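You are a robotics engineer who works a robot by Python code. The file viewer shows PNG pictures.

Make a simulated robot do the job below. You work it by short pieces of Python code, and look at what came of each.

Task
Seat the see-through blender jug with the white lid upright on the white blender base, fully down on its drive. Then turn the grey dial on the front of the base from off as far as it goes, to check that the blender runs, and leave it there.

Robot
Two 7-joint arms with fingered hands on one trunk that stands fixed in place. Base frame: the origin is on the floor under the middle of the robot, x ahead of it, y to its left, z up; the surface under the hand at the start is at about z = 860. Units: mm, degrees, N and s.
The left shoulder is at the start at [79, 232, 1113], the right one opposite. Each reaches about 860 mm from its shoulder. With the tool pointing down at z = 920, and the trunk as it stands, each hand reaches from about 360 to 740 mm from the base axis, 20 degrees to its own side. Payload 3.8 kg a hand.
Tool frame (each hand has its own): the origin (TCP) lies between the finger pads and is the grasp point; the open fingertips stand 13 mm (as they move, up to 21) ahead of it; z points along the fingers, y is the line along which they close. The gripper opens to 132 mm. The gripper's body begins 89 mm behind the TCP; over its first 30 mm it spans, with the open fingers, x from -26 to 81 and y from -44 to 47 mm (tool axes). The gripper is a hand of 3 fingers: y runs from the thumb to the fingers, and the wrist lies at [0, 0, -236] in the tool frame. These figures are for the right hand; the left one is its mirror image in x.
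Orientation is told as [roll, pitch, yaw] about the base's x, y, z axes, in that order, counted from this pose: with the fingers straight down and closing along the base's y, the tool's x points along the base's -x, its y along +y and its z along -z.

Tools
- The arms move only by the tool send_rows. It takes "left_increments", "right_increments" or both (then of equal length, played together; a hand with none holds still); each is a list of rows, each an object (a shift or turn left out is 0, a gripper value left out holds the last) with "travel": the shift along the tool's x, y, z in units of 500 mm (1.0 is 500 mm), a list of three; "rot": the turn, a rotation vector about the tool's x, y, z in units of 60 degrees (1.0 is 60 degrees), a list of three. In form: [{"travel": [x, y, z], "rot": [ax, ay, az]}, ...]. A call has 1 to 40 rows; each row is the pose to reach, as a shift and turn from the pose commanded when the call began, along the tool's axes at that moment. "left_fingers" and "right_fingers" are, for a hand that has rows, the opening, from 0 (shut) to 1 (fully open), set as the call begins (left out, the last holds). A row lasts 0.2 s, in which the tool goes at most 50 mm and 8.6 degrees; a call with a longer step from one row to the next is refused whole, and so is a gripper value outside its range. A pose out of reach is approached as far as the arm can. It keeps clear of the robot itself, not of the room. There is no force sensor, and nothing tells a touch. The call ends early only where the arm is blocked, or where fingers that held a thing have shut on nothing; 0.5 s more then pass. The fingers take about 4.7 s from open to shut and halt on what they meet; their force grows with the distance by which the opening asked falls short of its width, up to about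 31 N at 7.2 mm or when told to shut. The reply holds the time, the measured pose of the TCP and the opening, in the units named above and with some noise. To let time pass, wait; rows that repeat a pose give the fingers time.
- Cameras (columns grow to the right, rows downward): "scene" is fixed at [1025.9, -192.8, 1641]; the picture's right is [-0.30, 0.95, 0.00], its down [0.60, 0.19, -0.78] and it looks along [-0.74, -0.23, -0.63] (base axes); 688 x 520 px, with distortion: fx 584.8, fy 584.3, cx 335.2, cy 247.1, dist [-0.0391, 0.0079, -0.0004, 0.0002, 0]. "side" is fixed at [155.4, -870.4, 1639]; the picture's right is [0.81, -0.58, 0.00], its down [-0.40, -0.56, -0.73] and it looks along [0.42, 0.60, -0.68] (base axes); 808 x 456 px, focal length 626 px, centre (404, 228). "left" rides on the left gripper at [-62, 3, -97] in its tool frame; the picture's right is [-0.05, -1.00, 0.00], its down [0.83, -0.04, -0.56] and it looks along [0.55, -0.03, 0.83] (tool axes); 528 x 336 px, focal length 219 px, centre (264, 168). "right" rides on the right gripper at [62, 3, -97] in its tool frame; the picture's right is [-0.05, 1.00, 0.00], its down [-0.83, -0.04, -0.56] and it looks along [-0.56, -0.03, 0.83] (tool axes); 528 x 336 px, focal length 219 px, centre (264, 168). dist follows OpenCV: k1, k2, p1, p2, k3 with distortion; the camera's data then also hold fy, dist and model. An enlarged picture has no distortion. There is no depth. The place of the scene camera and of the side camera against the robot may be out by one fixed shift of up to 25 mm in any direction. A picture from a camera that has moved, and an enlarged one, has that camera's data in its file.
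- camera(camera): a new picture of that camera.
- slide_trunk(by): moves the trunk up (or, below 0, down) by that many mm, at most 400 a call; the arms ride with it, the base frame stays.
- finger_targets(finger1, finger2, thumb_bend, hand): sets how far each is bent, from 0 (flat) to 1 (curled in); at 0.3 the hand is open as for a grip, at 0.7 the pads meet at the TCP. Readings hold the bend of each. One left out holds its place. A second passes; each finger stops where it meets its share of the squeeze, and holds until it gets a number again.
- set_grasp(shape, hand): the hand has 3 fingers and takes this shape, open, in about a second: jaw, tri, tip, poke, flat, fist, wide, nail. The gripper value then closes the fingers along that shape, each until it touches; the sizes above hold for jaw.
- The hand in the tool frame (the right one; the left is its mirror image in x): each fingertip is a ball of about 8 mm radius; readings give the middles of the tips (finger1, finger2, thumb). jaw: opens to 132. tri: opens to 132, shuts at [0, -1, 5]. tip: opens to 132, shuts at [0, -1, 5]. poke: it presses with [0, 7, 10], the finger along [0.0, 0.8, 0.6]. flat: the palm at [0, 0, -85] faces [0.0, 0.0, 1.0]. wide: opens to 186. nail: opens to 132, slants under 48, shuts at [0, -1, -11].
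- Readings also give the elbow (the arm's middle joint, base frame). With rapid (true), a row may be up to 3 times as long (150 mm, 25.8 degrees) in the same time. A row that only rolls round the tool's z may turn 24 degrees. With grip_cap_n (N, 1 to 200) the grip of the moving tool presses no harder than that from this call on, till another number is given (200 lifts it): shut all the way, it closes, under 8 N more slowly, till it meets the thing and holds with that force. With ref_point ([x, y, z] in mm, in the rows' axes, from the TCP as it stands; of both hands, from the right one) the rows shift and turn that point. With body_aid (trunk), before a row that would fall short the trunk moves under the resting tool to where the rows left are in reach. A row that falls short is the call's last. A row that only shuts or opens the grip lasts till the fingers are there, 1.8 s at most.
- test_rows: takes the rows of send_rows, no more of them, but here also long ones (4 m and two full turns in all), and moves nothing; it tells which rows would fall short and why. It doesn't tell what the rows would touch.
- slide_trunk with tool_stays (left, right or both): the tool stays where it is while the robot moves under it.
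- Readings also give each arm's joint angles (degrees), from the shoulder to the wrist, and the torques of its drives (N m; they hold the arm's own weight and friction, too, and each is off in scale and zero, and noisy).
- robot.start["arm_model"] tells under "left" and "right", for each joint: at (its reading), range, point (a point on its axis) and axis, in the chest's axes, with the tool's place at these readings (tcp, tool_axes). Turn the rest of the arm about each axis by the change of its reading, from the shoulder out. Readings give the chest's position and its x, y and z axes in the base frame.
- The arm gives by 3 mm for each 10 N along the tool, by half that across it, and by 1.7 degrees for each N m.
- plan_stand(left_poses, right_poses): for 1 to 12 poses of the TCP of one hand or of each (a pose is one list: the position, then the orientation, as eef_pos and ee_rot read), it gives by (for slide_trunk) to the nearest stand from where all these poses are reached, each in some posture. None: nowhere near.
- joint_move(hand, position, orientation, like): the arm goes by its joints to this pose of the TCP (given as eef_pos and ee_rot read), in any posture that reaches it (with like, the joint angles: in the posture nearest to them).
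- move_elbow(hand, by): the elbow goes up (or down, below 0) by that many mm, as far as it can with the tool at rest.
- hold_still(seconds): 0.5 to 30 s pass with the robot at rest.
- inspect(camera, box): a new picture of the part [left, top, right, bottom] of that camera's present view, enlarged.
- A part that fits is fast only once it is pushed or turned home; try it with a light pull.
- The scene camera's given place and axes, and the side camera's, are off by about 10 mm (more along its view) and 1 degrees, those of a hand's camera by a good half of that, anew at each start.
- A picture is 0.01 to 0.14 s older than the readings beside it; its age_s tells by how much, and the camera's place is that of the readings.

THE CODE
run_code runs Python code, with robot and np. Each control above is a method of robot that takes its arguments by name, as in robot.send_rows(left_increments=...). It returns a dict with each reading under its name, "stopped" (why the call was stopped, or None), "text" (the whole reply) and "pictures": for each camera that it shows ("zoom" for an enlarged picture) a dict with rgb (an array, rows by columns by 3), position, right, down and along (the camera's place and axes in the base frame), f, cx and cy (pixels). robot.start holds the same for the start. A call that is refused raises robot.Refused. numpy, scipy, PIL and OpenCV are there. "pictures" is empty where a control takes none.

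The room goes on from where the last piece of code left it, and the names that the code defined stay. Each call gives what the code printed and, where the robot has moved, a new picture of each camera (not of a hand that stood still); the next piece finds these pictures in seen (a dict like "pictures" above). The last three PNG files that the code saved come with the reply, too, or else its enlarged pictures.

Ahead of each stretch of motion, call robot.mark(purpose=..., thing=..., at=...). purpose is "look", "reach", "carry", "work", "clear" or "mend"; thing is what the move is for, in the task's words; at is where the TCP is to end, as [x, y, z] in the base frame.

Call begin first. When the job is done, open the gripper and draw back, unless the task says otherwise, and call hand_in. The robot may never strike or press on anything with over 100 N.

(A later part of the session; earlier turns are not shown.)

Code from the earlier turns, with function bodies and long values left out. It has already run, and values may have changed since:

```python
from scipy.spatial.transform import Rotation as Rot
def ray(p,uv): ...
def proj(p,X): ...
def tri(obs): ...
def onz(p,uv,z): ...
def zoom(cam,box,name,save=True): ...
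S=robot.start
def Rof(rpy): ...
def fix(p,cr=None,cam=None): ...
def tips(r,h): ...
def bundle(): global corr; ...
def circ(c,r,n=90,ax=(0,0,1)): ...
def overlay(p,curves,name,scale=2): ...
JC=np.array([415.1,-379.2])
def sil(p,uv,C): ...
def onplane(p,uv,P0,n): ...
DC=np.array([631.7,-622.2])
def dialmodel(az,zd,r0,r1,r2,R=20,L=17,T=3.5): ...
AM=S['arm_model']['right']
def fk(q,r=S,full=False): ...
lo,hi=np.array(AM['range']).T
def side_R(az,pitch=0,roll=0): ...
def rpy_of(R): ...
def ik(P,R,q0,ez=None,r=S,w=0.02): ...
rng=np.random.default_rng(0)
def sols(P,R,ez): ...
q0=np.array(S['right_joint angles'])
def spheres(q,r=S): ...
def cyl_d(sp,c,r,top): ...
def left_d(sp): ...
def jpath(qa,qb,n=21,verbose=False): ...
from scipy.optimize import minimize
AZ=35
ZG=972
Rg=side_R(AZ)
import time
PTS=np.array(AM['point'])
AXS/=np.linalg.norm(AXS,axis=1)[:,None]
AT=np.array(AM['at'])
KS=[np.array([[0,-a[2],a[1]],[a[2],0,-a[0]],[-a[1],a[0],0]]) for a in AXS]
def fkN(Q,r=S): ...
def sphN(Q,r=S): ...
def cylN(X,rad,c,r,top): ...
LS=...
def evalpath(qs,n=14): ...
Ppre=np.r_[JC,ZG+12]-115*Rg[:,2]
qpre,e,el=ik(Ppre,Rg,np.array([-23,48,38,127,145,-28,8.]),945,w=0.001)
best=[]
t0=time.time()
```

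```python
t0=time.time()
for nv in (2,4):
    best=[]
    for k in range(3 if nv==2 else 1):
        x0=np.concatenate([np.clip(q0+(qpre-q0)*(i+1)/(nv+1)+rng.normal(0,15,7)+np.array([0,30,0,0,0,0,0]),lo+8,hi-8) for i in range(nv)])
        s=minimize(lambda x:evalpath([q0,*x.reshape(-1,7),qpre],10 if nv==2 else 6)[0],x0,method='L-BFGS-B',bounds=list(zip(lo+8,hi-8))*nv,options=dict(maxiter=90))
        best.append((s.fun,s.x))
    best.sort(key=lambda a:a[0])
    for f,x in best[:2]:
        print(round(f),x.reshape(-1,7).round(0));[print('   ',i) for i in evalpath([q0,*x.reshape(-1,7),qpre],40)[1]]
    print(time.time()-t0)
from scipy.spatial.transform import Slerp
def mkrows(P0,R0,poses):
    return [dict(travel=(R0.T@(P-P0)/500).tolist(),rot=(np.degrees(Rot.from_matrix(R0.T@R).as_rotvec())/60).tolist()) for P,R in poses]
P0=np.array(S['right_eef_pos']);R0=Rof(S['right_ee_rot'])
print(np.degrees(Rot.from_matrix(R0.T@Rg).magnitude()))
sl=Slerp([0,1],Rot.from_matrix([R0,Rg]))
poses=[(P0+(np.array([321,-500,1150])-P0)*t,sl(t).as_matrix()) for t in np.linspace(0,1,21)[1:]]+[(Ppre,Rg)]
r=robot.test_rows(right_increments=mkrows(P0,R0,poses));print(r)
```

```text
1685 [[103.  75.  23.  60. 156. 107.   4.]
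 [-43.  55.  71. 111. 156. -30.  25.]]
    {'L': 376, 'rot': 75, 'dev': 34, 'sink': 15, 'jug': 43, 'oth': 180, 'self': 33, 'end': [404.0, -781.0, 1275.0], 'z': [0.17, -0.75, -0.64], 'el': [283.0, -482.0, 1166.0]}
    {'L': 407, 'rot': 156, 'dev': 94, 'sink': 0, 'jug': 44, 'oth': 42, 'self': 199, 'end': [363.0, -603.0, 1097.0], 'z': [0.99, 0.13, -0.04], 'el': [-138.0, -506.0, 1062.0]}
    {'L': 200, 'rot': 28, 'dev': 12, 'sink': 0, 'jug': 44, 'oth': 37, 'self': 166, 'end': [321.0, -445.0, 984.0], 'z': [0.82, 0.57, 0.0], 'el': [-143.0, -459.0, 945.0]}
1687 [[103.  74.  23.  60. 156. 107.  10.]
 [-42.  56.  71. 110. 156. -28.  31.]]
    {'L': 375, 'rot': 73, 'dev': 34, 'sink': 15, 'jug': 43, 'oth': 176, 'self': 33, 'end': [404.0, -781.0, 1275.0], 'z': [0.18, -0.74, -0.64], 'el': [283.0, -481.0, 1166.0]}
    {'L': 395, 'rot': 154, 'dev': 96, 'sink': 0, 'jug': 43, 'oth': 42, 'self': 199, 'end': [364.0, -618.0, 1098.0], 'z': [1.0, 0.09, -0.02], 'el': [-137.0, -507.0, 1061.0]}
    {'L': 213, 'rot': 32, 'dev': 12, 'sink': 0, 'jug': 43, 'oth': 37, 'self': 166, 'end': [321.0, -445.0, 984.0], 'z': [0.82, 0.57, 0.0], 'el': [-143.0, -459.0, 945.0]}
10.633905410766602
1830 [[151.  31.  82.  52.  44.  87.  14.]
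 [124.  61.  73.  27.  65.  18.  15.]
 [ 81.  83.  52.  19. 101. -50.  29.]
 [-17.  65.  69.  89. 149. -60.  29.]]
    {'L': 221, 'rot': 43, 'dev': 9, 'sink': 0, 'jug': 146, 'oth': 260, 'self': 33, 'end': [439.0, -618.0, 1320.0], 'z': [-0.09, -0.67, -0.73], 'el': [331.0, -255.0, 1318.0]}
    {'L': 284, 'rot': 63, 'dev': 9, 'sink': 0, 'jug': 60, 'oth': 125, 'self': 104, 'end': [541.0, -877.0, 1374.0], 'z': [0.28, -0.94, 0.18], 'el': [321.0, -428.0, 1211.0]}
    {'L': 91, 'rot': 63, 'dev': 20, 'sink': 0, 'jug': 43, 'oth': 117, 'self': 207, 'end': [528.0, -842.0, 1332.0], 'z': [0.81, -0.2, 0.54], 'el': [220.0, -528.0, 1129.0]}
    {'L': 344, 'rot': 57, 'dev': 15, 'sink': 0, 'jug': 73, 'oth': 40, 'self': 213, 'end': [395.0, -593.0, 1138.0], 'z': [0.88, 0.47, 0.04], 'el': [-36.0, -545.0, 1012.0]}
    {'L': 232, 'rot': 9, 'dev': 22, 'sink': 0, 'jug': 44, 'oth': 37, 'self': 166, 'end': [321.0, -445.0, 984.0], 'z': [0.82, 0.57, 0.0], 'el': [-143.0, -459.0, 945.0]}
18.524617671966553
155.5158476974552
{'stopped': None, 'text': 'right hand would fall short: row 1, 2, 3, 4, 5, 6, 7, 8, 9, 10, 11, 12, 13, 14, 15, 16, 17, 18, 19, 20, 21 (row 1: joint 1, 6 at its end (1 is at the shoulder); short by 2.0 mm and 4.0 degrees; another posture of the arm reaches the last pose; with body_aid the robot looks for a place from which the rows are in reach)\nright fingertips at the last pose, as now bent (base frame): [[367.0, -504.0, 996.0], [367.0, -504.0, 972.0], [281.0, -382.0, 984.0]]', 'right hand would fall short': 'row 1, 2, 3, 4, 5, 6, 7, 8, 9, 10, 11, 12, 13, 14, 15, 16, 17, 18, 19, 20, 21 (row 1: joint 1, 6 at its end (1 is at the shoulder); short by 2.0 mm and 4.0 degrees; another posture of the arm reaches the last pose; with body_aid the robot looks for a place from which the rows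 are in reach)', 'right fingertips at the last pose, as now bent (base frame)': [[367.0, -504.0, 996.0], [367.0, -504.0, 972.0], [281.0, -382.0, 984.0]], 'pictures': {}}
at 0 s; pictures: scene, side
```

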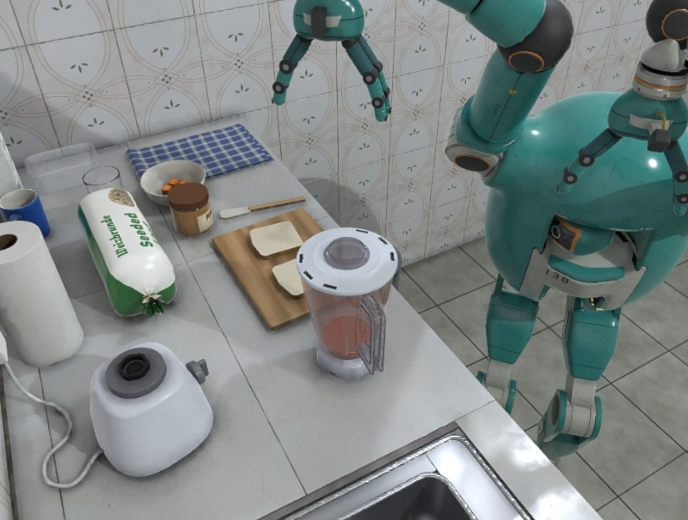

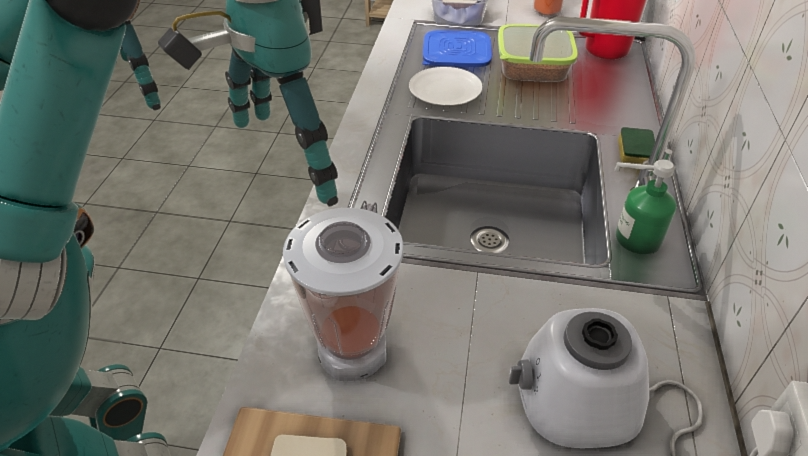

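```python
x0=np.array([103,75,23,60,150,107,6,-36,55,71,111,146,-35,30.])
b=list(zip(lo+10,hi-10))*2; b[4]=(-150,152); b[11]=(-150,146)
def cost(x):
    qs=[q0,*x.reshape(-1,7),qpre];c=evalpath(qs,16)[0]
    for qa,qb in zip(qs[:2],qs[1:3]):
        X,rad,P,R,pts=sphN(qa+np.linspace(0,1,16)[:,None]*(qb-qa));c+=0.3*(np.maximum(0,58-cylN(X,rad,JC,75,1097))**2).sum()
    return c
s=minimize(cost,x0,method='L-BFGS-B',bounds=b,options=dict(maxiter=120))
qv1,qv2=s.x.reshape(2,7);print(qv1.round(0),qv2.round(0));[print('   ',i) for i in evalpath([q0,qv1,qv2,qpre],40)[1]]
jpath(q0,qv1,11,True);jpath(qv1,qv2,11,True);jpath(qv2,qpre,6,True)
for q in (qv1,qv2):
    P,R=fk(q);print(P.round(1),rpy_of(R).round(1))
```

```text
[105.  77.  23.  56. 152. 105.   3.] [-44.  54.  74. 112. 146. -23.  32.]
    {'L': 397, 'rot': 72, 'dev': 40, 'sink': 15, 'jug': 56, 'oth': 187, 'self': 33, 'end': [369.0, -806.0, 1278.0], 'z': [0.1, -0.76, -0.65], 'el': [271.0, -488.0, 1177.0]}
    {'L': 378, 'rot': 157, 'dev': 83, 'sink': 0, 'jug': 55, 'oth': 44, 'self': 197, 'end': [354.0, -631.0, 1114.0], 'z': [1.0, -0.01, -0.03], 'el': [-147.0, -500.0, 1067.0]}
    {'L': 234, 'rot': 37, 'dev': 20, 'sink': 0, 'jug': 44, 'oth': 37, 'self': 166, 'end': [321.0, -445.0, 984.0], 'z': [0.82, 0.57, 0.0], 'el': [-143.0, -459.0, 945.0]}
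0.0 [ 344. -423. 1286.] z [ 0.  0. -1.] el [ 265. -174. 1375.] 177 48
0.1 [ 366. -469. 1274.] z [ 0.1  -0.03 -0.99] el [ 292. -209. 1359.] 163 76
0.2 [ 381. -518. 1267.] z [ 0.18 -0.09 -0.98] el [ 313. -245. 1338.] 150 105
0.3 [ 388. -568. 1263.] z [ 0.23 -0.18 -0.96] el [ 329. -281. 1316.] 139 117
0.4 [ 390. -616. 1263.] z [ 0.25 -0.29 -0.92] el [ 338. -316. 1291.] 118 130
0.5 [ 387. -660. 1267.] z [ 0.25 -0.4  -0.88] el [ 340. -350. 1267.] 94 147
0.6 [ 383. -699. 1273.] z [ 0.24 -0.51 -0.83] el [ 336. -383. 1243.] 74 159
0.7 [ 379. -733. 1279.] z [ 0.21 -0.6  -0.77] el [ 327. -413. 1222.] 61 173
0.8 [ 375. -761. 1283.] z [ 0.17 -0.67 -0.72] el [ 312. -441. 1203.] 56 185
0.9 [ 372. -785. 1283.] z [ 0.14 -0.72 -0.68] el [ 293. -466. 1188.] 60 193
1.0 [ 369. -806. 1278.] z [ 0.1  -0.76 -0.65] el [ 271. -488. 1177.] 75 200
0.0 [ 369. -806. 1278.] z [ 0.1  -0.76 -0.65] el [ 271. -488. 1177.] 75 200
0.1 [ 389. -839. 1274.] z [ 0.05 -0.9  -0.43] el [ 273. -496. 1127.] 55 205
0.2 [ 403. -862. 1269.] z [ 0.05 -0.98 -0.2 ] el [ 261. -506. 1077.] 67 209
0.3 [ 411. -873. 1263.] z [ 0.09 -1.    0.03] el [ 234. -517. 1031.] 95 214
0.4 [ 414. -872. 1256.] z [ 0.17 -0.95  0.24] el [ 193. -526.  992.] 127 219
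0.5 [ 413. -858. 1248.] z [ 0.31 -0.86  0.4 ] el [ 141. -534.  965.] 157 224
0.6 [ 409. -832. 1236.] z [ 0.47 -0.73  0.5 ] el [  80. -538.  952.] 182 229
0.7 [ 403. -794. 1219.] z [ 0.65 -0.56  0.51] el [  16. -537.  956.] 204 232
0.8 [ 394. -745. 1193.] z [ 0.82 -0.37  0.43] el [ -46. -531.  977.] 211 235
0.9 [ 379. -690. 1158.] z [ 0.95 -0.19  0.24] el [-102. -519. 1015.] 138 237
1.0 [ 354. -631. 1114.] z [ 1.   -0.01 -0.03] el [-147. -500. 1067.] 78 237
0.0 [ 354. -631. 1114.] z [ 1.   -0.01 -0.03] el [-147. -500. 1067.] 78 237
0.2 [ 349. -602. 1078.] z [ 0.99  0.09 -0.06] el [-151. -494. 1043.] 60 237
0.4 [ 344. -568. 1046.] z [ 0.98  0.21 -0.08] el [-152. -486. 1018.] 48 237
0.6 [ 338. -529. 1020.] z [ 0.94  0.33 -0.07] el [-151. -478.  994.] 44 237
0.8 [ 330. -488.  999.] z [ 0.89  0.45 -0.04] el [-148. -469.  969.] 51 237
1.0 [ 321. -445.  984.] z [0.82 0.57 0.  ] el [-143. -459.  945.] 63 237
[ 368.6 -806.  1277.9] [-49.6   3.8  10.7]
[ 354.5 -631.1 1113.6] [  27.8   88.1 -153. ]
at 0 s; pictures: none, as the robot has not moved
```

```python
def show(r):
    print({k:r[k] for k in ['stopped','clock','right_eef_pos','right_ee_rot','right_opening','right_bend','right_fingertips','right_joint angles','right_joint torques','right_elbow','chest position'] if k in r})
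robot.mark(purpose='reach',thing='blender jug',at=[415,-379,ZG])
P,R=fk(qv1)
r=robot.joint_move(hand='right',position=P.tolist(),orientation=rpy_of(R).tolist(),like=qv1.tolist());show(r);print(r['text'][:300])
if r['stopped'] is None and np.abs(np.array(r['right_joint angles'])-qv1).max()<6:
    r=robot.set_grasp(shape='wide',hand='right');show(r)
```

```text
{'stopped': None, 'clock': 1.9, 'right_eef_pos': [368.8, -805.5, 1277.6], 'right_ee_rot': [-49.4, 3.8, 10.4], 'right_opening': 131.8, 'right_bend': [0.3, 0.3, 0.3], 'right_fingertips': [[12.0, 73.9, 5.6], [-12.0, 74.0, 4.9], [-0.6, -75.5, 4.5]], 'right_joint angles': [147.7, 50.5, 79.7, 57.1, 66.1, 63.5, -10.1], 'right_joint torques': [11.28, -3.79, -5.09, -2.38, 0.09, -1.1, -0.12], 'right_elbow': [309.7, -359.7, 1306.4], 'chest position': [36.1, -0.5, 1095.5]}
clock: 1.9
left_eef_pos: [302.9, -22.5, 1185.1]
left_ee_rot: [0.0, 0.0, 0.0]
left_opening: 131.9
left_shape: jaw
left_bend: [0.3, 0.3, 0.3]
left_fingertips: [[-11.7, 74.2, 4.9], [12.2, 74.2, 4.9], [0.4, -75.5, 3.4]]
left_joint angles: [145.1, 39.4, -55.9, 96.4, -51.4, 110.4, 13.2]
left_joint torques
at 2 s; pictures: scene, right, side
```

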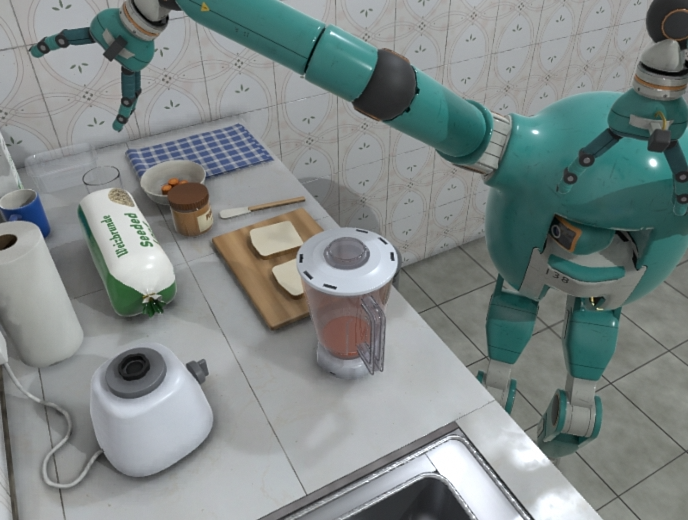

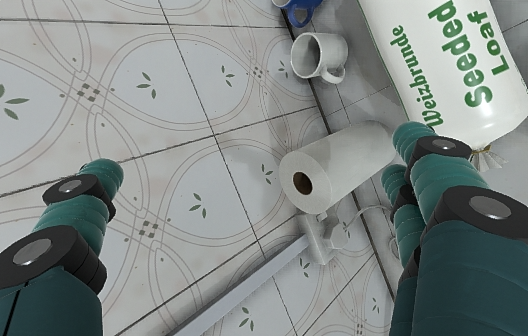

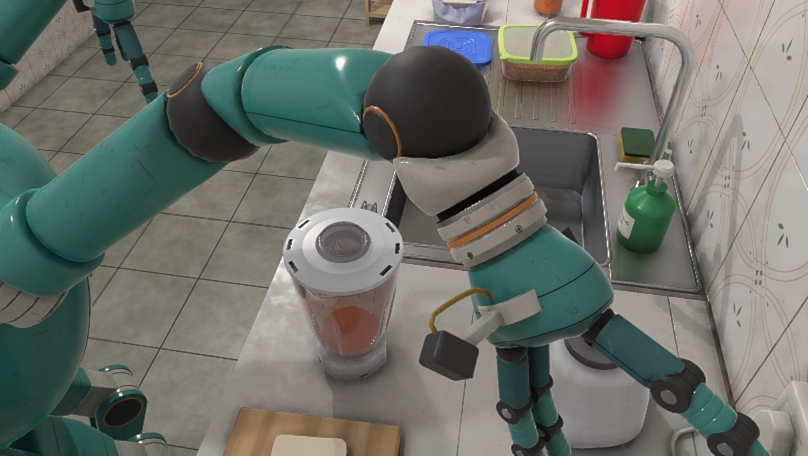

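```python
cur=r
qa=np.array(r['right_joint angles'])
def jac(q,r_=S):
    Q=np.vstack([q,q+np.eye(7)*1e-3]);P,R,_=fkN(Q,r_)
    return np.vstack([((P[1:]-P[0])/1e-3).T,(Rot.from_matrix(R[1:]@R[0].T).as_rotvec()*300/1e-3).T])
def dls(P,R,q,it=60,r_=S,clip=True,step=8):
    q=q.copy()
    for i in range(it):
        p,Rr,_=fkN(q[None],r_);e=np.r_[P-p[0],Rot.from_matrix(R@Rr[0].T).as_rotvec()*300]
        if np.linalg.norm(e)<0.02:break
        J=jac(q,r_);dq=J.T@np.linalg.solve(J@J.T+0.01*np.eye(6),e);dq*=min(1,step/np.abs(dq).max());q=q+dq
        if clip:q=np.clip(q,lo,hi)
    return q,np.linalg.norm(e)
def family(q,r_=S,step=12,n=40):
    P,R=fk(q,r_);out=[q]
    for sg in(1,-1):
        x=q.copy();v0=np.linalg.svd(jac(q,r_))[2][-1]*sg;seq=[]
        for i in range(n):
            v=np.linalg.svd(jac(x,r_))[2][-1];v*=np.sign(v@v0);v0=v
            x,e=dls(P,R,x+v*step,r_=r_,clip=False)
            if (x<lo).any() or (x>hi).any():break
            seq.append(x)
        out=out+seq if sg==1 else seq[::-1]+out
    return out
mid=(lo+hi)/2;hr=(hi-lo)/2
for q in family(qa):
    u=(q-mid)/hr;print(q.round(0),fk(q,S,True)[2][3].round(0),'d0',round(np.linalg.norm(q-q0)),'u2',(u**2).sum().round(2),'u4',(u**4).sum().round(2),'margin',np.minimum(q-lo,hi-q).min().round(0))
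print('dls from start',dls(*fk(qa),q0)[0].round(0))
print()
for q in family(qv2):
    u=(q-mid)/hr;print(q.round(0),fk(q,S,True)[2][3].round(0),'u2',(u**2).sum().round(2),'u4',(u**4).sum().round(2),jpath(qa,q))
```

```text
[104.  79.  19.  55. 157. 106.   6.] [ 263. -494. 1177.] d0 164 u2 2.08 u4 1.6 margin 7.0
[107.  76.  25.  55. 148. 104.   2.] [ 277. -483. 1178.] d0 153 u2 1.97 u4 1.39 margin 11.0
[110.  72.  30.  56. 140. 101.  -2.] [ 290. -471. 1182.] d0 143 u2 1.86 u4 1.2 margin 14.0
[113.  69.  36.  56. 131.  98.  -5.] [ 302. -457. 1189.] d0 133 u2 1.77 u4 1.03 margin 17.0
[117.  65.  41.  56. 123.  95.  -8.] [ 312. -443. 1197.] d0 124 u2 1.68 u4 0.88 margin 20.0
[121.  62.  46.  56. 115.  91. -10.] [ 320. -429. 1208.] d0 114 u2 1.61 u4 0.76 margin 24.0
[125.  59.  52.  56. 107.  86. -12.] [ 326. -415. 1221.] d0 106 u2 1.56 u4 0.66 margin 29.0
[129.  57.  58.  57.  99.  82. -13.] [ 329. -401. 1236.] d0 98 u2 1.51 u4 0.6 margin 33.0
[134.  55.  63.  57.  91.  77. -13.] [ 328. -388. 1252.] d0 91 u2 1.49 u4 0.56 margin 36.0
[138.  53.  69.  57.  83.  72. -13.] [ 325. -377. 1269.] d0 85 u2 1.47 u4 0.56 margin 32.0
[143.  51.  74.  57.  74.  68. -12.] [ 319. -367. 1286.] d0 80 u2 1.48 u4 0.59 margin 27.0
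[148.  50.  80.  57.  66.  64. -10.] [ 311. -360. 1302.] d0 76 u2 1.49 u4 0.64 margin 22.0
[152.  50.  85.  57.  58.  60.  -8.] [ 300. -355. 1317.] d0 74 u2 1.52 u4 0.72 margin 18.0
[157.  50.  90.  57.  49.  56.  -5.] [ 289. -352. 1331.] d0 73 u2 1.56 u4 0.83 margin 13.0
[161.  50.  95.  57.  40.  53.  -1.] [ 276. -351. 1343.] d0 74 u2 1.61 u4 0.95 margin 9.0
[165.  50. 100.  57.  31.  51.   3.] [ 263. -351. 1354.] d0 77 u2 1.68 u4 1.09 margin 5.0
[169.  51. 104.  57.  21.  49.   7.] [ 249. -353. 1363.] d0 80 u2 1.75 u4 1.25 margin 1.0
dls from start [156.  50.  90.  57.  49.  56.  -5.]

[-50.  56.  74. 112. 163. -20.  17.] [-151. -499. 1096.] u2 2.35 u4 1.71 {'dev': 195, 'jug': -54, 'left': 155, 'sink': 0, 'L': 691, 'zlow': 850}
[-47.  55.  74. 112. 155. -21.  25.] [-149. -500. 1082.] u2 2.22 u4 1.45 {'dev': 193, 'jug': -56, 'left': 155, 'sink': 0, 'L': 686, 'zlow': 849}
[-44.  54.  74. 112. 146. -23.  32.] [-147. -500. 1067.] u2 2.1 u4 1.23 {'dev': 190, 'jug': -58, 'left': 154, 'sink': 0, 'L': 679, 'zlow': 846}
[-40.  53.  75. 113. 138. -25.  39.] [-143. -501. 1049.] u2 1.99 u4 1.04 {'dev': 187, 'jug': -59, 'left': 154, 'sink': 0, 'L': 670, 'zlow': 843}
[-36.  52.  75. 113. 129. -28.  46.] [-137. -501. 1029.] u2 1.89 u4 0.87 {'dev': 182, 'jug': -54, 'left': 154, 'sink': 0, 'L': 657, 'zlow': 841}
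[-31.  51.  76. 113. 121. -32.  52.] [-127. -501. 1006.] u2 1.81 u4 0.72 {'dev': 175, 'jug': -52, 'left': 154, 'sink': 0, 'L': 641, 'zlow': 836}
[-25.  49.  77. 113. 114. -37.  57.] [-113. -500.  980.] u2 1.73 u4 0.61 {'dev': 167, 'jug': -57, 'left': 154, 'sink': 0, 'L': 622, 'zlow': 833}
[-18.  48.  78. 113. 108. -44.  61.] [ -94. -499.  954.] u2 1.68 u4 0.53 {'dev': 159, 'jug': -63, 'left': 154, 'sink': 0, 'L': 601, 'zlow': 828}
[-11.  47.  80. 113. 102. -51.  63.] [ -70. -497.  928.] u2 1.64 u4 0.48 {'dev': 149, 'jug': -65, 'left': 154, 'sink': 0, 'L': 582, 'zlow': 823}
[ -3.  46.  81. 113.  97. -58.  65.] [ -40. -494.  905.] u2 1.63 u4 0.46 {'dev': 141, 'jug': -61, 'left': 153, 'sink': 0, 'L': 565, 'zlow': 819}
[  4.  45.  83. 113.  93. -66.  66.] [  -7. -490.  886.] u2 1.64 u4 0.47 {'dev': 133, 'jug': -67, 'left': 153, 'sink': 0, 'L': 552, 'zlow': 814}
[ 12.  44.  85. 113.  89. -74.  66.] [  29. -486.  873.] u2 1.67 u4 0.51 {'dev': 126, 'jug': -68, 'left': 153, 'sink': 0, 'L': 543, 'zlow': 810}
[ 20.  44.  88. 113.  85. -82.  65.] [  66. -481.  865.] u2 1.71 u4 0.58 {'dev': 122, 'jug': -68, 'left': 153, 'sink': 0, 'L': 539, 'zlow': 807}
[ 28.  43.  90. 113.  81. -89.  64.] [ 105. -476.  863.] u2 1.77 u4 0.69 {'dev': 119, 'jug': -73, 'left': 153, 'sink': 0, 'L': 539, 'zlow': 805}
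[ 35.  43.  92. 113.  76. -97.  63.] [ 143. -470.  867.] u2 1.84 u4 0.83 {'dev': 118, 'jug': -70, 'left': 153, 'sink': 0, 'L': 542, 'zlow': 809}
[  43.   44.   94.  113.   72. -105.   60.] [ 179. -465.  877.] u2 1.93 u4 1.01 {'dev': 120, 'jug': -70, 'left': 153, 'sink': 0, 'L': 549, 'zlow': 819}
[  50.   45.   96.  113.   67. -112.   58.] [ 213. -459.  892.] u2 2.01 u4 1.22 {'dev': 123, 'jug': -72, 'left': 153, 'sink': 0, 'L': 557, 'zlow': 834}
at 2 s; pictures: none, as the robot has not moved
```

```python
def fam_eval(P,R,seed,qfrom):
    q,e=dls(np.array(P,float),R,seed)
    if e>0.5: return None
    F=family(q,step=14)
    u2=np.array([(((f-mid)/hr)**2).sum() for f in F]);k=int(u2.argmin())
    infos=[evalpath([qfrom,f],24)[1][0] for f in F]
    near=[i for j,i in enumerate(infos) if abs(j-k)<=3]
    return dict(q=F[k].round(0),el=infos[k]['el'],n=len(F),jug_all=min(i['jug'] for i in infos),jug_near=min(i['jug'] for i in near),oth=min(i['oth'] for i in near),dev=max(i['dev'] for i in near),sink=max(i['sink'] for i in near),L=infos[k]['L'],rot=infos[k]['rot'])
t0=time.time();out=[]
for W in [(x,y,z) for x in (0,60,120) for y in (-700,-760,-810) for z in (1120,1200,1280)]:
    for az in (-40,-15,10):
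        R=side_R(az);P=np.array(W)+236*R[:,2]
        o=fam_eval(P,R,np.array([0,70,70,80,100,-50,50.]),qa)
        if o: out.append((W,az,P.round(0),o))
print(time.time()-t0)
out.sort(key=lambda a:-a[3]['jug_near'])
for W,az,P,o in out[:30]: print(W,az,P,o,round(o['L']+np.linalg.norm(P-Ppre)))
print('after elbow drop')
for qf in (np.array([107,76,25,55,148,104,2.]),np.array([117,65,41,56,123,95,-8.])):
    print(fam_eval(*fk(qv2),qv2,qf))
```

```text
2.9858734607696533
(0, -810, 1280) -40 [ 181. -962. 1280.] {'q': array([ 99., 105.,  96.,  36.,  -4., -79.,  19.]), 'el': [107.0, -547.0, 1186.0], 'n': 26, 'jug_all': -35, 'jug_near': 60, 'oth': 136, 'dev': 169, 'sink': 31, 'L': 395, 'rot': 143} 1007
(0, -810, 1280) -15 [ 228. -871. 1280.] {'q': array([  99.,  105.,   96.,   36.,    4., -102.,   19.]), 'el': [106.0, -547.0, 1186.0], 'n': 25, 'jug_all': -33, 'jug_near': 60, 'oth': 137, 'dev': 217, 'sink': 16, 'L': 451, 'rot': 161} 978
(60, -810, 1280) -40 [ 241. -962. 1280.] {'q': array([ 73.,  97., 101.,  41.,  13., -75.,  28.]), 'el': [138.0, -551.0, 1152.0], 'n': 24, 'jug_all': -29, 'jug_near': 27, 'oth': 93, 'dev': 119, 'sink': 38, 'L': 339, 'rot': 143} 940
(60, -810, 1280) -15 [ 288. -871. 1280.] {'q': array([ 64.,  96., 104.,  41.,  30., -96.,  30.]), 'el': [133.0, -554.0, 1144.0], 'n': 24, 'jug_all': -28, 'jug_near': 21, 'oth': 82, 'dev': 162, 'sink': 33, 'L': 390, 'rot': 160} 910
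(0, -760, 1280) -40 [ 181. -912. 1280.] {'q': array([ 74.,  92., 103.,  63.,  11., -93.,  30.]), 'el': [157.0, -550.0, 1136.0], 'n': 24, 'jug_all': -47, 'jug_near': 18, 'oth': 90, 'dev': 139, 'sink': 35, 'L': 380, 'rot': 150} 950
(120, -810, 1280) -40 [ 301. -962. 1280.] {'q': array([ 62.,  92.,  91.,  40.,  27., -66.,  38.]), 'el': [148.0, -553.0, 1130.0], 'n': 24, 'jug_all': -20, 'jug_near': 18, 'oth': 83, 'dev': 112, 'sink': 30, 'L': 338, 'rot': 146} 934
(120, -810, 1280) 10 [ 352. -769. 1280.] {'q': array([  57.,   92.,   92.,   40.,   61., -106.,   37.]), 'el': [142.0, -554.0, 1126.0], 'n': 16, 'jug_all': -16, 'jug_near': 17, 'oth': 80, 'dev': 210, 'sink': 13, 'L': 476, 'rot': 180} 916
(120, -810, 1280) -15 [ 348. -871. 1280.] {'q': array([ 55.,  92.,  92.,  40.,  48., -85.,  36.]), 'el': [140.0, -555.0, 1125.0], 'n': 24, 'jug_all': -19, 'jug_near': 15, 'oth': 77, 'dev': 159, 'sink': 26, 'L': 393, 'rot': 162} 912
(0, -760, 1280) -15 [ 228. -821. 1280.] {'q': array([  66.,   92.,  106.,   63.,   30., -113.,   36.]), 'el': [150.0, -553.0, 1125.0], 'n': 17, 'jug_all': -48, 'jug_near': 11, 'oth': 79, 'dev': 171, 'sink': 32, 'L': 442, 'rot': 168} 929
(60, -810, 1280) 10 [ 292. -769. 1280.] {'q': array([  44.,   94.,  110.,   41.,   59., -112.,   38.]), 'el': [116.0, -559.0, 1128.0], 'n': 11, 'jug_all': -22, 'jug_near': 7, 'oth': 59, 'dev': 212, 'sink': 40, 'L': 470, 'rot': 178} 910
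(0, -700, 1280) -40 [ 181. -852. 1280.] {'q': array([  73.,   85.,   98.,   83.,   16., -104.,   37.]), 'el': [187.0, -543.0, 1107.0], 'n': 25, 'jug_all': -58, 'jug_near': 4, 'oth': 89, 'dev': 160, 'sink': 27, 'L': 428, 'rot': 159} 950
(60, -760, 1280) -40 [ 241. -912. 1280.] {'q': array([ 62.,  85.,  98.,  65.,  23., -85.,  41.]), 'el': [168.0, -550.0, 1096.0], 'n': 24, 'jug_all': -41, 'jug_near': 1, 'oth': 70, 'dev': 126, 'sink': 34, 'L': 362, 'rot': 153} 921
(120, -760, 1280) -40 [ 301. -912. 1280.] {'q': array([ 58.,  82.,  89.,  65.,  29., -77.,  49.]), 'el': [175.0, -548.0, 1076.0], 'n': 23, 'jug_all': -33, 'jug_near': -2, 'oth': 69, 'dev': 134, 'sink': 27, 'L': 377, 'rot': 156} 930
(60, -760, 1280) -15 [ 288. -821. 1280.] {'q': array([ 44.,  84., 101.,  65.,  52., -98.,  48.]), 'el': [138.0, -558.0, 1074.0], 'n': 25, 'jug_all': -40, 'jug_near': -8, 'oth': 52, 'dev': 172, 'sink': 44, 'L': 431, 'rot': 170} 911
(120, -760, 1280) -15 [ 348. -821. 1280.] {'q': array([ 42.,  82.,  91.,  64.,  59., -87.,  52.]), 'el': [141.0, -556.0, 1062.0], 'n': 25, 'jug_all': -32, 'jug_near': -8, 'oth': 56, 'dev': 185, 'sink': 36, 'L': 446, 'rot': 172} 925
(60, -700, 1280) -40 [ 241. -852. 1280.] {'q': array([ 59.,  78.,  95.,  85.,  26., -94.,  50.]), 'el': [187.0, -543.0, 1059.0], 'n': 23, 'jug_all': -50, 'jug_near': -12, 'oth': 69, 'dev': 151, 'sink': 30, 'L': 417, 'rot': 162} 926
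(120, -760, 1280) 10 [ 352. -719. 1280.] {'q': array([ 36.,  82.,  91.,  64.,  84., -99.,  54.]), 'el': [128.0, -559.0, 1059.0], 'n': 13, 'jug_all': -27, 'jug_near': -12, 'oth': 51, 'dev': 199, 'sink': 35, 'L': 532, 'rot': 189} 936
(120, -810, 1200) -40 [ 301. -962. 1200.] {'q': array([ 39.,  79.,  97.,  53.,  43., -64.,  42.]), 'el': [135.0, -556.0, 1042.0], 'n': 25, 'jug_all': -24, 'jug_near': -13, 'oth': 34, 'dev': 104, 'sink': 0, 'L': 303, 'rot': 146} 864
(120, -700, 1280) -40 [ 301. -852. 1280.] {'q': array([ 55.,  74.,  87.,  84.,  30., -85.,  58.]), 'el': [190.0, -539.0, 1038.0], 'n': 23, 'jug_all': -42, 'jug_near': -16, 'oth': 68, 'dev': 160, 'sink': 25, 'L': 435, 'rot': 165} 939
(120, -810, 1200) -15 [ 348. -871. 1200.] {'q': array([ 32.,  78.,  96.,  53.,  66., -80.,  39.]), 'el': [120.0, -558.0, 1038.0], 'n': 24, 'jug_all': -23, 'jug_near': -16, 'oth': 31, 'dev': 156, 'sink': 0, 'L': 350, 'rot': 162} 828
(0, -810, 1280) 10 [ 232. -769. 1280.] {'q': array([  -1.,   90.,  131.,   41.,   85., -108.,   41.]), 'el': [46.0, -565.0, 1114.0], 'n': 9, 'jug_all': -29, 'jug_near': -18, 'oth': 15, 'dev': 249, 'sink': 107, 'L': 583, 'rot': 176} 1031
(60, -760, 1280) 10 [ 292. -719. 1280.] {'q': array([  28.,   82.,  104.,   65.,   84., -106.,   56.]), 'el': [104.0, -563.0, 1059.0], 'n': 11, 'jug_all': -36, 'jug_near': -18, 'oth': 39, 'dev': 212, 'sink': 54, 'L': 531, 'rot': 189} 935
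(120, -810, 1200) 10 [ 352. -769. 1200.] {'q': array([ 25.,  78.,  94.,  53.,  90., -95.,  39.]), 'el': [102.0, -560.0, 1036.0], 'n': 12, 'jug_all': -23, 'jug_near': -18, 'oth': 30, 'dev': 172, 'sink': 0, 'L': 427, 'rot': 179} 818
(60, -810, 1200) -40 [ 241. -962. 1200.] {'q': array([ 31.,  79., 109.,  54.,  44., -70.,  40.]), 'el': [109.0, -560.0, 1042.0], 'n': 25, 'jug_all': -32, 'jug_near': -21, 'oth': 26, 'dev': 83, 'sink': 0, 'L': 303, 'rot': 144} 869
(120, -700, 1280) -15 [ 348. -761. 1280.] {'q': array([ 39.,  75.,  89.,  84.,  62., -90.,  65.]), 'el': [143.0, -551.0, 1022.0], 'n': 18, 'jug_all': -42, 'jug_near': -21, 'oth': 56, 'dev': 216, 'sink': 40, 'L': 522, 'rot': 182} 956
(60, -810, 1200) -15 [ 288. -871. 1200.] {'q': array([ 15.,  77., 105.,  54.,  76., -81.,  40.]), 'el': [70.0, -562.0, 1032.0], 'n': 24, 'jug_all': -32, 'jug_near': -25, 'oth': 19, 'dev': 138, 'sink': 0, 'L': 353, 'rot': 161} 832
(60, -810, 1200) 10 [ 292. -769. 1200.] {'q': array([  17.,   77.,  105.,   54.,   91., -101.,   40.]), 'el': [74.0, -562.0, 1033.0], 'n': 10, 'jug_all': -32, 'jug_near': -25, 'oth': 20, 'dev': 185, 'sink': 0, 'L': 427, 'rot': 178} 817
(120, -700, 1280) 10 [ 352. -659. 1280.] {'q': array([ 24.,  75.,  91.,  84.,  93., -91.,  67.]), 'el': [99.0, -558.0, 1018.0], 'n': 12, 'jug_all': -35, 'jug_near': -26, 'oth': 47, 'dev': 217, 'sink': 53, 'L': 625, 'rot': 199} 991
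(60, -700, 1280) -15 [ 288. -761. 1280.] {'q': array([ 33.,  76., 100.,  85.,  64., -97.,  64.]), 'el': [121.0, -556.0, 1025.0], 'n': 15, 'jug_all': -50, 'jug_near': -27, 'oth': 47, 'dev': 210, 'sink': 56, 'L': 506, 'rot': 181} 940
(0, -760, 1280) 10 [ 232. -719. 1280.] {'q': array([   9.,   81.,  118.,   65.,   93., -106.,   56.]), 'el': [53.0, -566.0, 1059.0], 'n': 9, 'jug_all': -37, 'jug_near': -29, 'oth': 18, 'dev': 234, 'sink': 89, 'L': 570, 'rot': 187} 983
after elbow drop
{'q': array([ -3.,  46.,  81., 113.,  97., -58.,  65.]), 'el': [-41.0, -494.0, 905.0], 'n': 14, 'jug_all': 19, 'jug_near': 30, 'oth': -45, 'dev': 170, 'sink': 0, 'L': 505, 'rot': 186}
{'q': array([ -3.,  46.,  81., 113.,  97., -58.,  65.]), 'el': [-41.0, -494.0, 905.0], 'n': 14, 'jug_all': -24, 'jug_near': -17, 'oth': -45, 'dev': 138, 'sink': 0, 'L': 500, 'rot': 190}
at 2 s; pictures: none, as the robot has not moved
```

```python
r=robot.move_elbow(hand='right',by=-126);show(r)
r=robot.set_grasp(shape='wide',hand='right');show(r);cur=r
```

```text
{'stopped': None, 'clock': 3.9, 'right_eef_pos': [368.6, -805.7, 1277.5], 'right_ee_rot': [-49.5, 3.9, 10.4], 'right_opening': 131.8, 'right_bend': [0.3, 0.3, 0.3], 'right_fingertips': [[12.0, 73.9, 5.6], [-12.0, 74.0, 4.9], [-0.6, -75.5, 4.5]], 'right_joint angles': [108.8, 73.6, 27.7, 55.5, 143.2, 102.5, -0.2], 'right_joint torques': [9.55, 2.72, -1.78, 4.43, -0.03, -0.98, -0.15], 'right_elbow': [287.1, -477.0, 1177.9], 'chest position': [36.5, -0.3, 1094.4]}
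{'stopped': None, 'clock': 4.8, 'right_eef_pos': [368.9, -805.6, 1277.5], 'right_ee_rot': [-49.5, 3.9, 10.6], 'right_opening': 185.8, 'right_bend': [0.02, 0.02, 0.0], 'right_fingertips': [[12.4, 101.6, -12.2], [-12.6, 102.0, -12.3], [0.2, -100.9, -15.0]], 'right_joint angles': [108.9, 73.5, 27.9, 55.5, 143.1, 102.5, -0.3], 'right_joint torques': [10.33, 2.8, -2.18, 4.29, -0.05, -0.94, -0.07], 'right_elbow': [282.5, -473.5, 1182.2], 'chest position': [36.6, -0.2, 1094.4]}
at 5 s; pictures: scene, right, side
```

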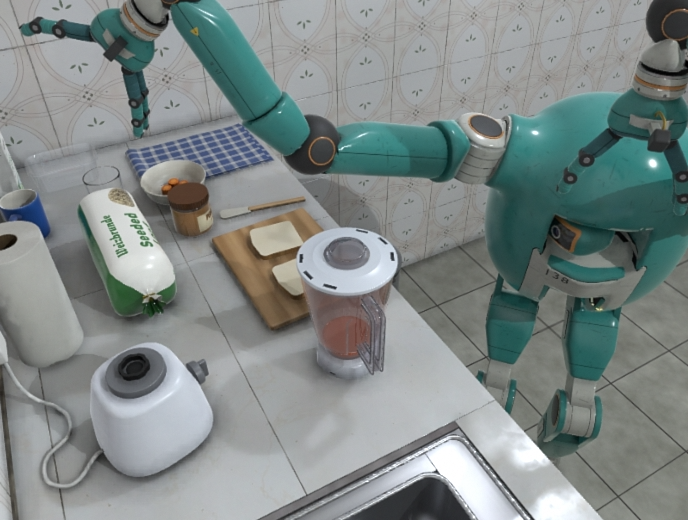

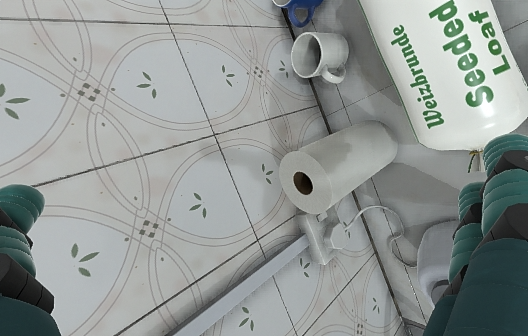

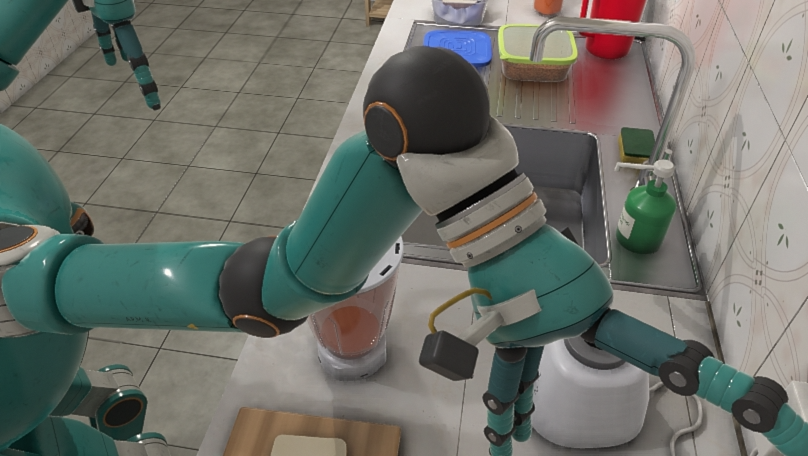

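```python
def sphN(Q,r=S,fy=100):
    P,R,pts=fkN(Q,r);o=[];rad=[]
    for a,b,rr in [(pts[:,1],pts[:,3],47),(pts[:,3],pts[:,4],46),(pts[:,4],pts[:,5],42),(pts[:,5],P-115*R[:,:,2],38)]:
        for t in np.linspace(0.25,1,4): o.append(a+t*(b-a));rad.append(rr)
    for l,rr in [((65,0,-105),25),((0,fy,-12),22),((0,-fy,-12),12),((0,fy*.7,-58),24),((0,-fy*.7,-58),14)]: o.append(P+R@np.array(l));rad.append(rr)
    return np.stack(o,1),np.array(rad),P,R,pts
E0=np.array([32.4,-533]);ED=np.array([0.708,0.706]);EN=np.array([0.706,-0.708])
def boxN(X,rad,s0,s1,t0,t1,top):
    s=(X[...,:2]-E0)@EN;t=(X[...,:2]-E0)@ED
    d=np.stack([np.maximum(s0-s,s-s1),np.maximum(t0-t,t-t1),X[...,2]-top],-1)
    return np.linalg.norm(np.maximum(d,0),axis=-1)+np.minimum(d.max(-1),0)-rad
def clear(Q,r=S,jug=(JC,1097),fy=100):
    X,rad,P,R,pts=sphN(np.atleast_2d(Q),r,fy)
    return dict(jug=round(cylN(X,rad,jug[0],75,jug[1]).min()),ctr=round(min(boxN(X,rad,0,700,-600,2000,861).min(),boxN(X,rad,37,255,-40,262,886).min())),
      oth=round(min(cylN(X,rad,np.array([544,-901]),65,1120).min(),cylN(X,rad,np.array([280,-880]),160,970).min(),cylN(X,rad,np.array([161,-811]),45,970).min())))
def jclear(qa,qb,**k):
    Q=qa+np.linspace(0,1,40)[:,None]*(qb-qa);P=fkN(Q)[0]
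    d=P[-1]-P[0];s=np.clip((P-P[0])@d/(d@d+1e-6),0,1)
    return dict(clear(Q,**k),dev=round(np.linalg.norm(P-P[0]-s[:,None]*d,axis=1).max()),sink=round(min(P[0,2],P[-1,2])-P[:,2].min()),L=round(np.linalg.norm(np.diff(P,axis=0),axis=1).sum()))
qa=np.array(cur['right_joint angles'])
for P,az in [((354,-631,1114),0),((330,-560,1080),15),((320,-520,1050),25),((330,-600,1120),20),((305,-470,1010),35)]:
    q,e=dls(np.array(P,float),side_R(az),np.array([-20,48,70,113,120,-50,40.]));print(P,az,round(e,1))
    for f in family(q,step=18):
        print('  ',f.round(0),fk(f,S,True)[2][3].round(0),(((f-mid)/hr)**2).sum().round(2),round(np.linalg.norm(f-qa)),jclear(qa,f))
```

```text
(354, -631, 1114) 0 0.0
   [-44.  54.  73. 112. 153. -23.  26.] [-147. -500. 1066.] 2.15 213 {'jug': 49, 'ctr': 11, 'oth': 84, 'dev': 87, 'sink': 0, 'L': 381}
   [-39.  52.  74. 112. 140. -26.  37.] [-141. -500. 1040.] 1.98 213 {'jug': 47, 'ctr': 5, 'oth': 85, 'dev': 77, 'sink': 0, 'L': 377}
   [-32.  51.  75. 112. 128. -30.  47.] [-130. -500. 1010.] 1.84 214 {'jug': 45, 'ctr': -2, 'oth': 86, 'dev': 71, 'sink': 0, 'L': 384}
   [-24.  49.  76. 112. 117. -37.  54.] [-111. -499.  974.] 1.72 217 {'jug': 44, 'ctr': -11, 'oth': 88, 'dev': 70, 'sink': 0, 'L': 406}
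   [-14.  47.  78. 112. 107. -46.  60.] [ -81. -496.  936.] 1.65 221 {'jug': 41, 'ctr': -22, 'oth': 92, 'dev': 75, 'sink': 0, 'L': 441}
   [ -3.  45.  81. 113.  99. -57.  63.] [ -40. -492.  901.] 1.62 225 {'jug': 38, 'ctr': -32, 'oth': 96, 'dev': 88, 'sink': 0, 'L': 486}
   [  8.  44.  84. 113.  93. -69.  65.] [  10. -486.  876.] 1.64 231 {'jug': 34, 'ctr': -42, 'oth': 102, 'dev': 112, 'sink': 0, 'L': 539}
   [ 20.  43.  88. 113.  86. -80.  65.] [  66. -478.  862.] 1.7 238 {'jug': 31, 'ctr': -49, 'oth': 108, 'dev': 142, 'sink': 0, 'L': 596}
   [ 31.  43.  91. 113.  80. -92.  63.] [ 123. -471.  862.] 1.79 245 {'jug': 27, 'ctr': -55, 'oth': 115, 'dev': 174, 'sink': 0, 'L': 656}
   [  43.   43.   95.  113.   73. -103.   60.] [ 179. -463.  874.] 1.91 253 {'jug': 23, 'ctr': -59, 'oth': 121, 'dev': 206, 'sink': 0, 'L': 714}
   [  54.   44.   98.  113.   66. -114.   56.] [ 228. -455.  899.] 2.05 261 {'jug': 19, 'ctr': -34, 'oth': 121, 'dev': 237, 'sink': 0, 'L': 769}
(330, -560, 1080) 15 0.0
   [-42.  49.  69. 115. 162. -37.  13.] [-162. -485. 1042.] 2.31 221 {'jug': 45, 'ctr': -5, 'oth': 65, 'dev': 98, 'sink': 0, 'L': 483}
   [-35.  46.  70. 115. 150. -40.  24.] [-153. -482. 1008.] 2.14 219 {'jug': 42, 'ctr': -14, 'oth': 74, 'dev': 87, 'sink': 0, 'L': 475}
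   [-27.  44.  73. 115. 139. -45.  34.] [-138. -479.  971.] 2.0 219 {'jug': 40, 'ctr': -24, 'oth': 78, 'dev': 79, 'sink': 0, 'L': 474}
   [-19.  42.  75. 115. 128. -52.  42.] [-113. -474.  932.] 1.91 221 {'jug': 37, 'ctr': -33, 'oth': 81, 'dev': 77, 'sink': 0, 'L': 485}
   [ -9.  39.  79. 116. 119. -61.  49.] [ -78. -469.  895.] 1.87 225 {'jug': 34, 'ctr': -43, 'oth': 86, 'dev': 80, 'sink': 0, 'L': 510}
   [  2.  38.  82. 116. 111. -71.  54.] [ -32. -463.  865.] 1.88 231 {'jug': 30, 'ctr': -50, 'oth': 91, 'dev': 94, 'sink': 0, 'L': 547}
   [ 12.  37.  87. 116. 105. -82.  58.] [  21. -456.  844.] 1.94 238 {'jug': 26, 'ctr': -53, 'oth': 98, 'dev': 120, 'sink': 0, 'L': 595}
   [ 24.  36.  91. 116.  99. -93.  61.] [  79. -450.  836.] 2.04 246 {'jug': 22, 'ctr': -56, 'oth': 105, 'dev': 148, 'sink': 0, 'L': 651}
   [  35.   37.   96.  116.   93. -105.   62.] [ 137. -444.  841.] 2.18 254 {'jug': 19, 'ctr': -61, 'oth': 108, 'dev': 179, 'sink': 0, 'L': 711}
(320, -520, 1050) 25 0.0
   [-33.  45.  66. 115. 154. -50.  16.] [-151. -478.  993.] 2.18 222 {'jug': 41, 'ctr': -19, 'oth': 51, 'dev': 112, 'sink': 0, 'L': 557}
   [-25.  42.  68. 115. 143. -54.  26.] [-135. -471.  953.] 2.06 222 {'jug': 38, 'ctr': -31, 'oth': 66, 'dev': 100, 'sink': 0, 'L': 554}
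   [-16.  38.  72. 115. 134. -61.  35.] [-108. -463.  912.] 1.98 224 {'jug': 34, 'ctr': -40, 'oth': 72, 'dev': 93, 'sink': 0, 'L': 559}
   [ -6.  36.  76. 115. 125. -69.  43.] [ -72. -454.  875.] 1.96 228 {'jug': 30, 'ctr': -49, 'oth': 77, 'dev': 95, 'sink': 0, 'L': 575}
   [  4.  33.  81. 115. 118. -79.  49.] [ -25. -445.  846.] 2.0 234 {'jug': 26, 'ctr': -55, 'oth': 83, 'dev': 106, 'sink': 0, 'L': 602}
   [ 15.  32.  86. 116. 111. -89.  54.] [  29. -437.  827.] 2.08 242 {'jug': 21, 'ctr': -58, 'oth': 88, 'dev': 124, 'sink': 0, 'L': 640}
   [  25.   32.   91.  116.  105. -101.   57.] [  86. -429.  820.] 2.21 250 {'jug': 16, 'ctr': -64, 'oth': 94, 'dev': 148, 'sink': 0, 'L': 688}
   [  36.   33.   97.  116.  100. -112.   60.] [ 145. -424.  828.] 2.38 259 {'jug': 11, 'ctr': -69, 'oth': 100, 'dev': 176, 'sink': 0, 'L': 743}
(330, -600, 1120) 20 0.0
   [-35.  55.  75. 100. 157. -52.  22.] [-124. -511. 1036.] 2.1 224 {'jug': 49, 'ctr': 13, 'oth': 70, 'dev': 100, 'sink': 0, 'L': 453}
   [-26.  53.  77. 100. 146. -57.  31.] [-107. -511.  999.] 1.94 222 {'jug': 47, 'ctr': 4, 'oth': 71, 'dev': 94, 'sink': 0, 'L': 457}
   [-17.  51.  79. 100. 135. -63.  39.] [ -81. -510.  963.] 1.82 223 {'jug': 45, 'ctr': -6, 'oth': 74, 'dev': 93, 'sink': 0, 'L': 474}
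   [ -6.  50.  82. 100. 125. -70.  46.] [ -46. -508.  930.] 1.75 226 {'jug': 43, 'ctr': -16, 'oth': 77, 'dev': 97, 'sink': 0, 'L': 503}
   [  4.  49.  86. 101. 116. -79.  52.] [  -2. -505.  904.] 1.74 231 {'jug': 40, 'ctr': -25, 'oth': 82, 'dev': 109, 'sink': 0, 'L': 544}
   [ 15.  48.  89. 101. 108. -89.  56.] [  48. -501.  889.] 1.78 237 {'jug': 38, 'ctr': -34, 'oth': 87, 'dev': 129, 'sink': 0, 'L': 594}
   [  27.   49.   93.  101.  100. -100.   59.] [ 101. -496.  885.] 1.87 245 {'jug': 36, 'ctr': -41, 'oth': 94, 'dev': 159, 'sink': 0, 'L': 649}
   [  38.   49.   96.  101.   93. -111.   60.] [ 154. -490.  894.] 1.99 253 {'jug': 34, 'ctr': -39, 'oth': 100, 'dev': 192, 'sink': 0, 'L': 708}
(305, -470, 1010) 35 0.0
   [-32.  43.  59. 116. 156. -57.   9.] [-153. -470.  979.] 2.24 226 {'jug': 11, 'ctr': -27, 'oth': 37, 'dev': 152, 'sink': 0, 'L': 663}
   [-24.  38.  62. 116. 146. -62.  19.] [-137. -457.  935.] 2.14 226 {'jug': 11, 'ctr': -38, 'oth': 51, 'dev': 142, 'sink': 0, 'L': 657}
   [-15.  34.  67. 117. 137. -69.  28.] [-111. -443.  892.] 2.09 229 {'jug': 12, 'ctr': -48, 'oth': 66, 'dev': 134, 'sink': 0, 'L': 656}
   [ -5.  30.  72. 117. 129. -77.  36.] [ -74. -429.  854.] 2.1 233 {'jug': 15, 'ctr': -56, 'oth': 68, 'dev': 129, 'sink': 0, 'L': 663}
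   [  5.  27.  77. 117. 122. -86.  43.] [ -27. -416.  825.] 2.17 239 {'jug': 19, 'ctr': -61, 'oth': 72, 'dev': 128, 'sink': 0, 'L': 677}
   [ 15.  25.  84. 117. 117. -96.  49.] [  27. -404.  806.] 2.28 246 {'jug': 13, 'ctr': -65, 'oth': 76, 'dev': 135, 'sink': 0, 'L': 701}
   [  26.   25.   90.  117.  112. -107.   54.] [  85. -395.  799.] 2.44 255 {'jug': 6, 'ctr': -70, 'oth': 81, 'dev': 148, 'sink': 0, 'L': 736}
at 5 s; pictures: none, as the robot has not moved
```

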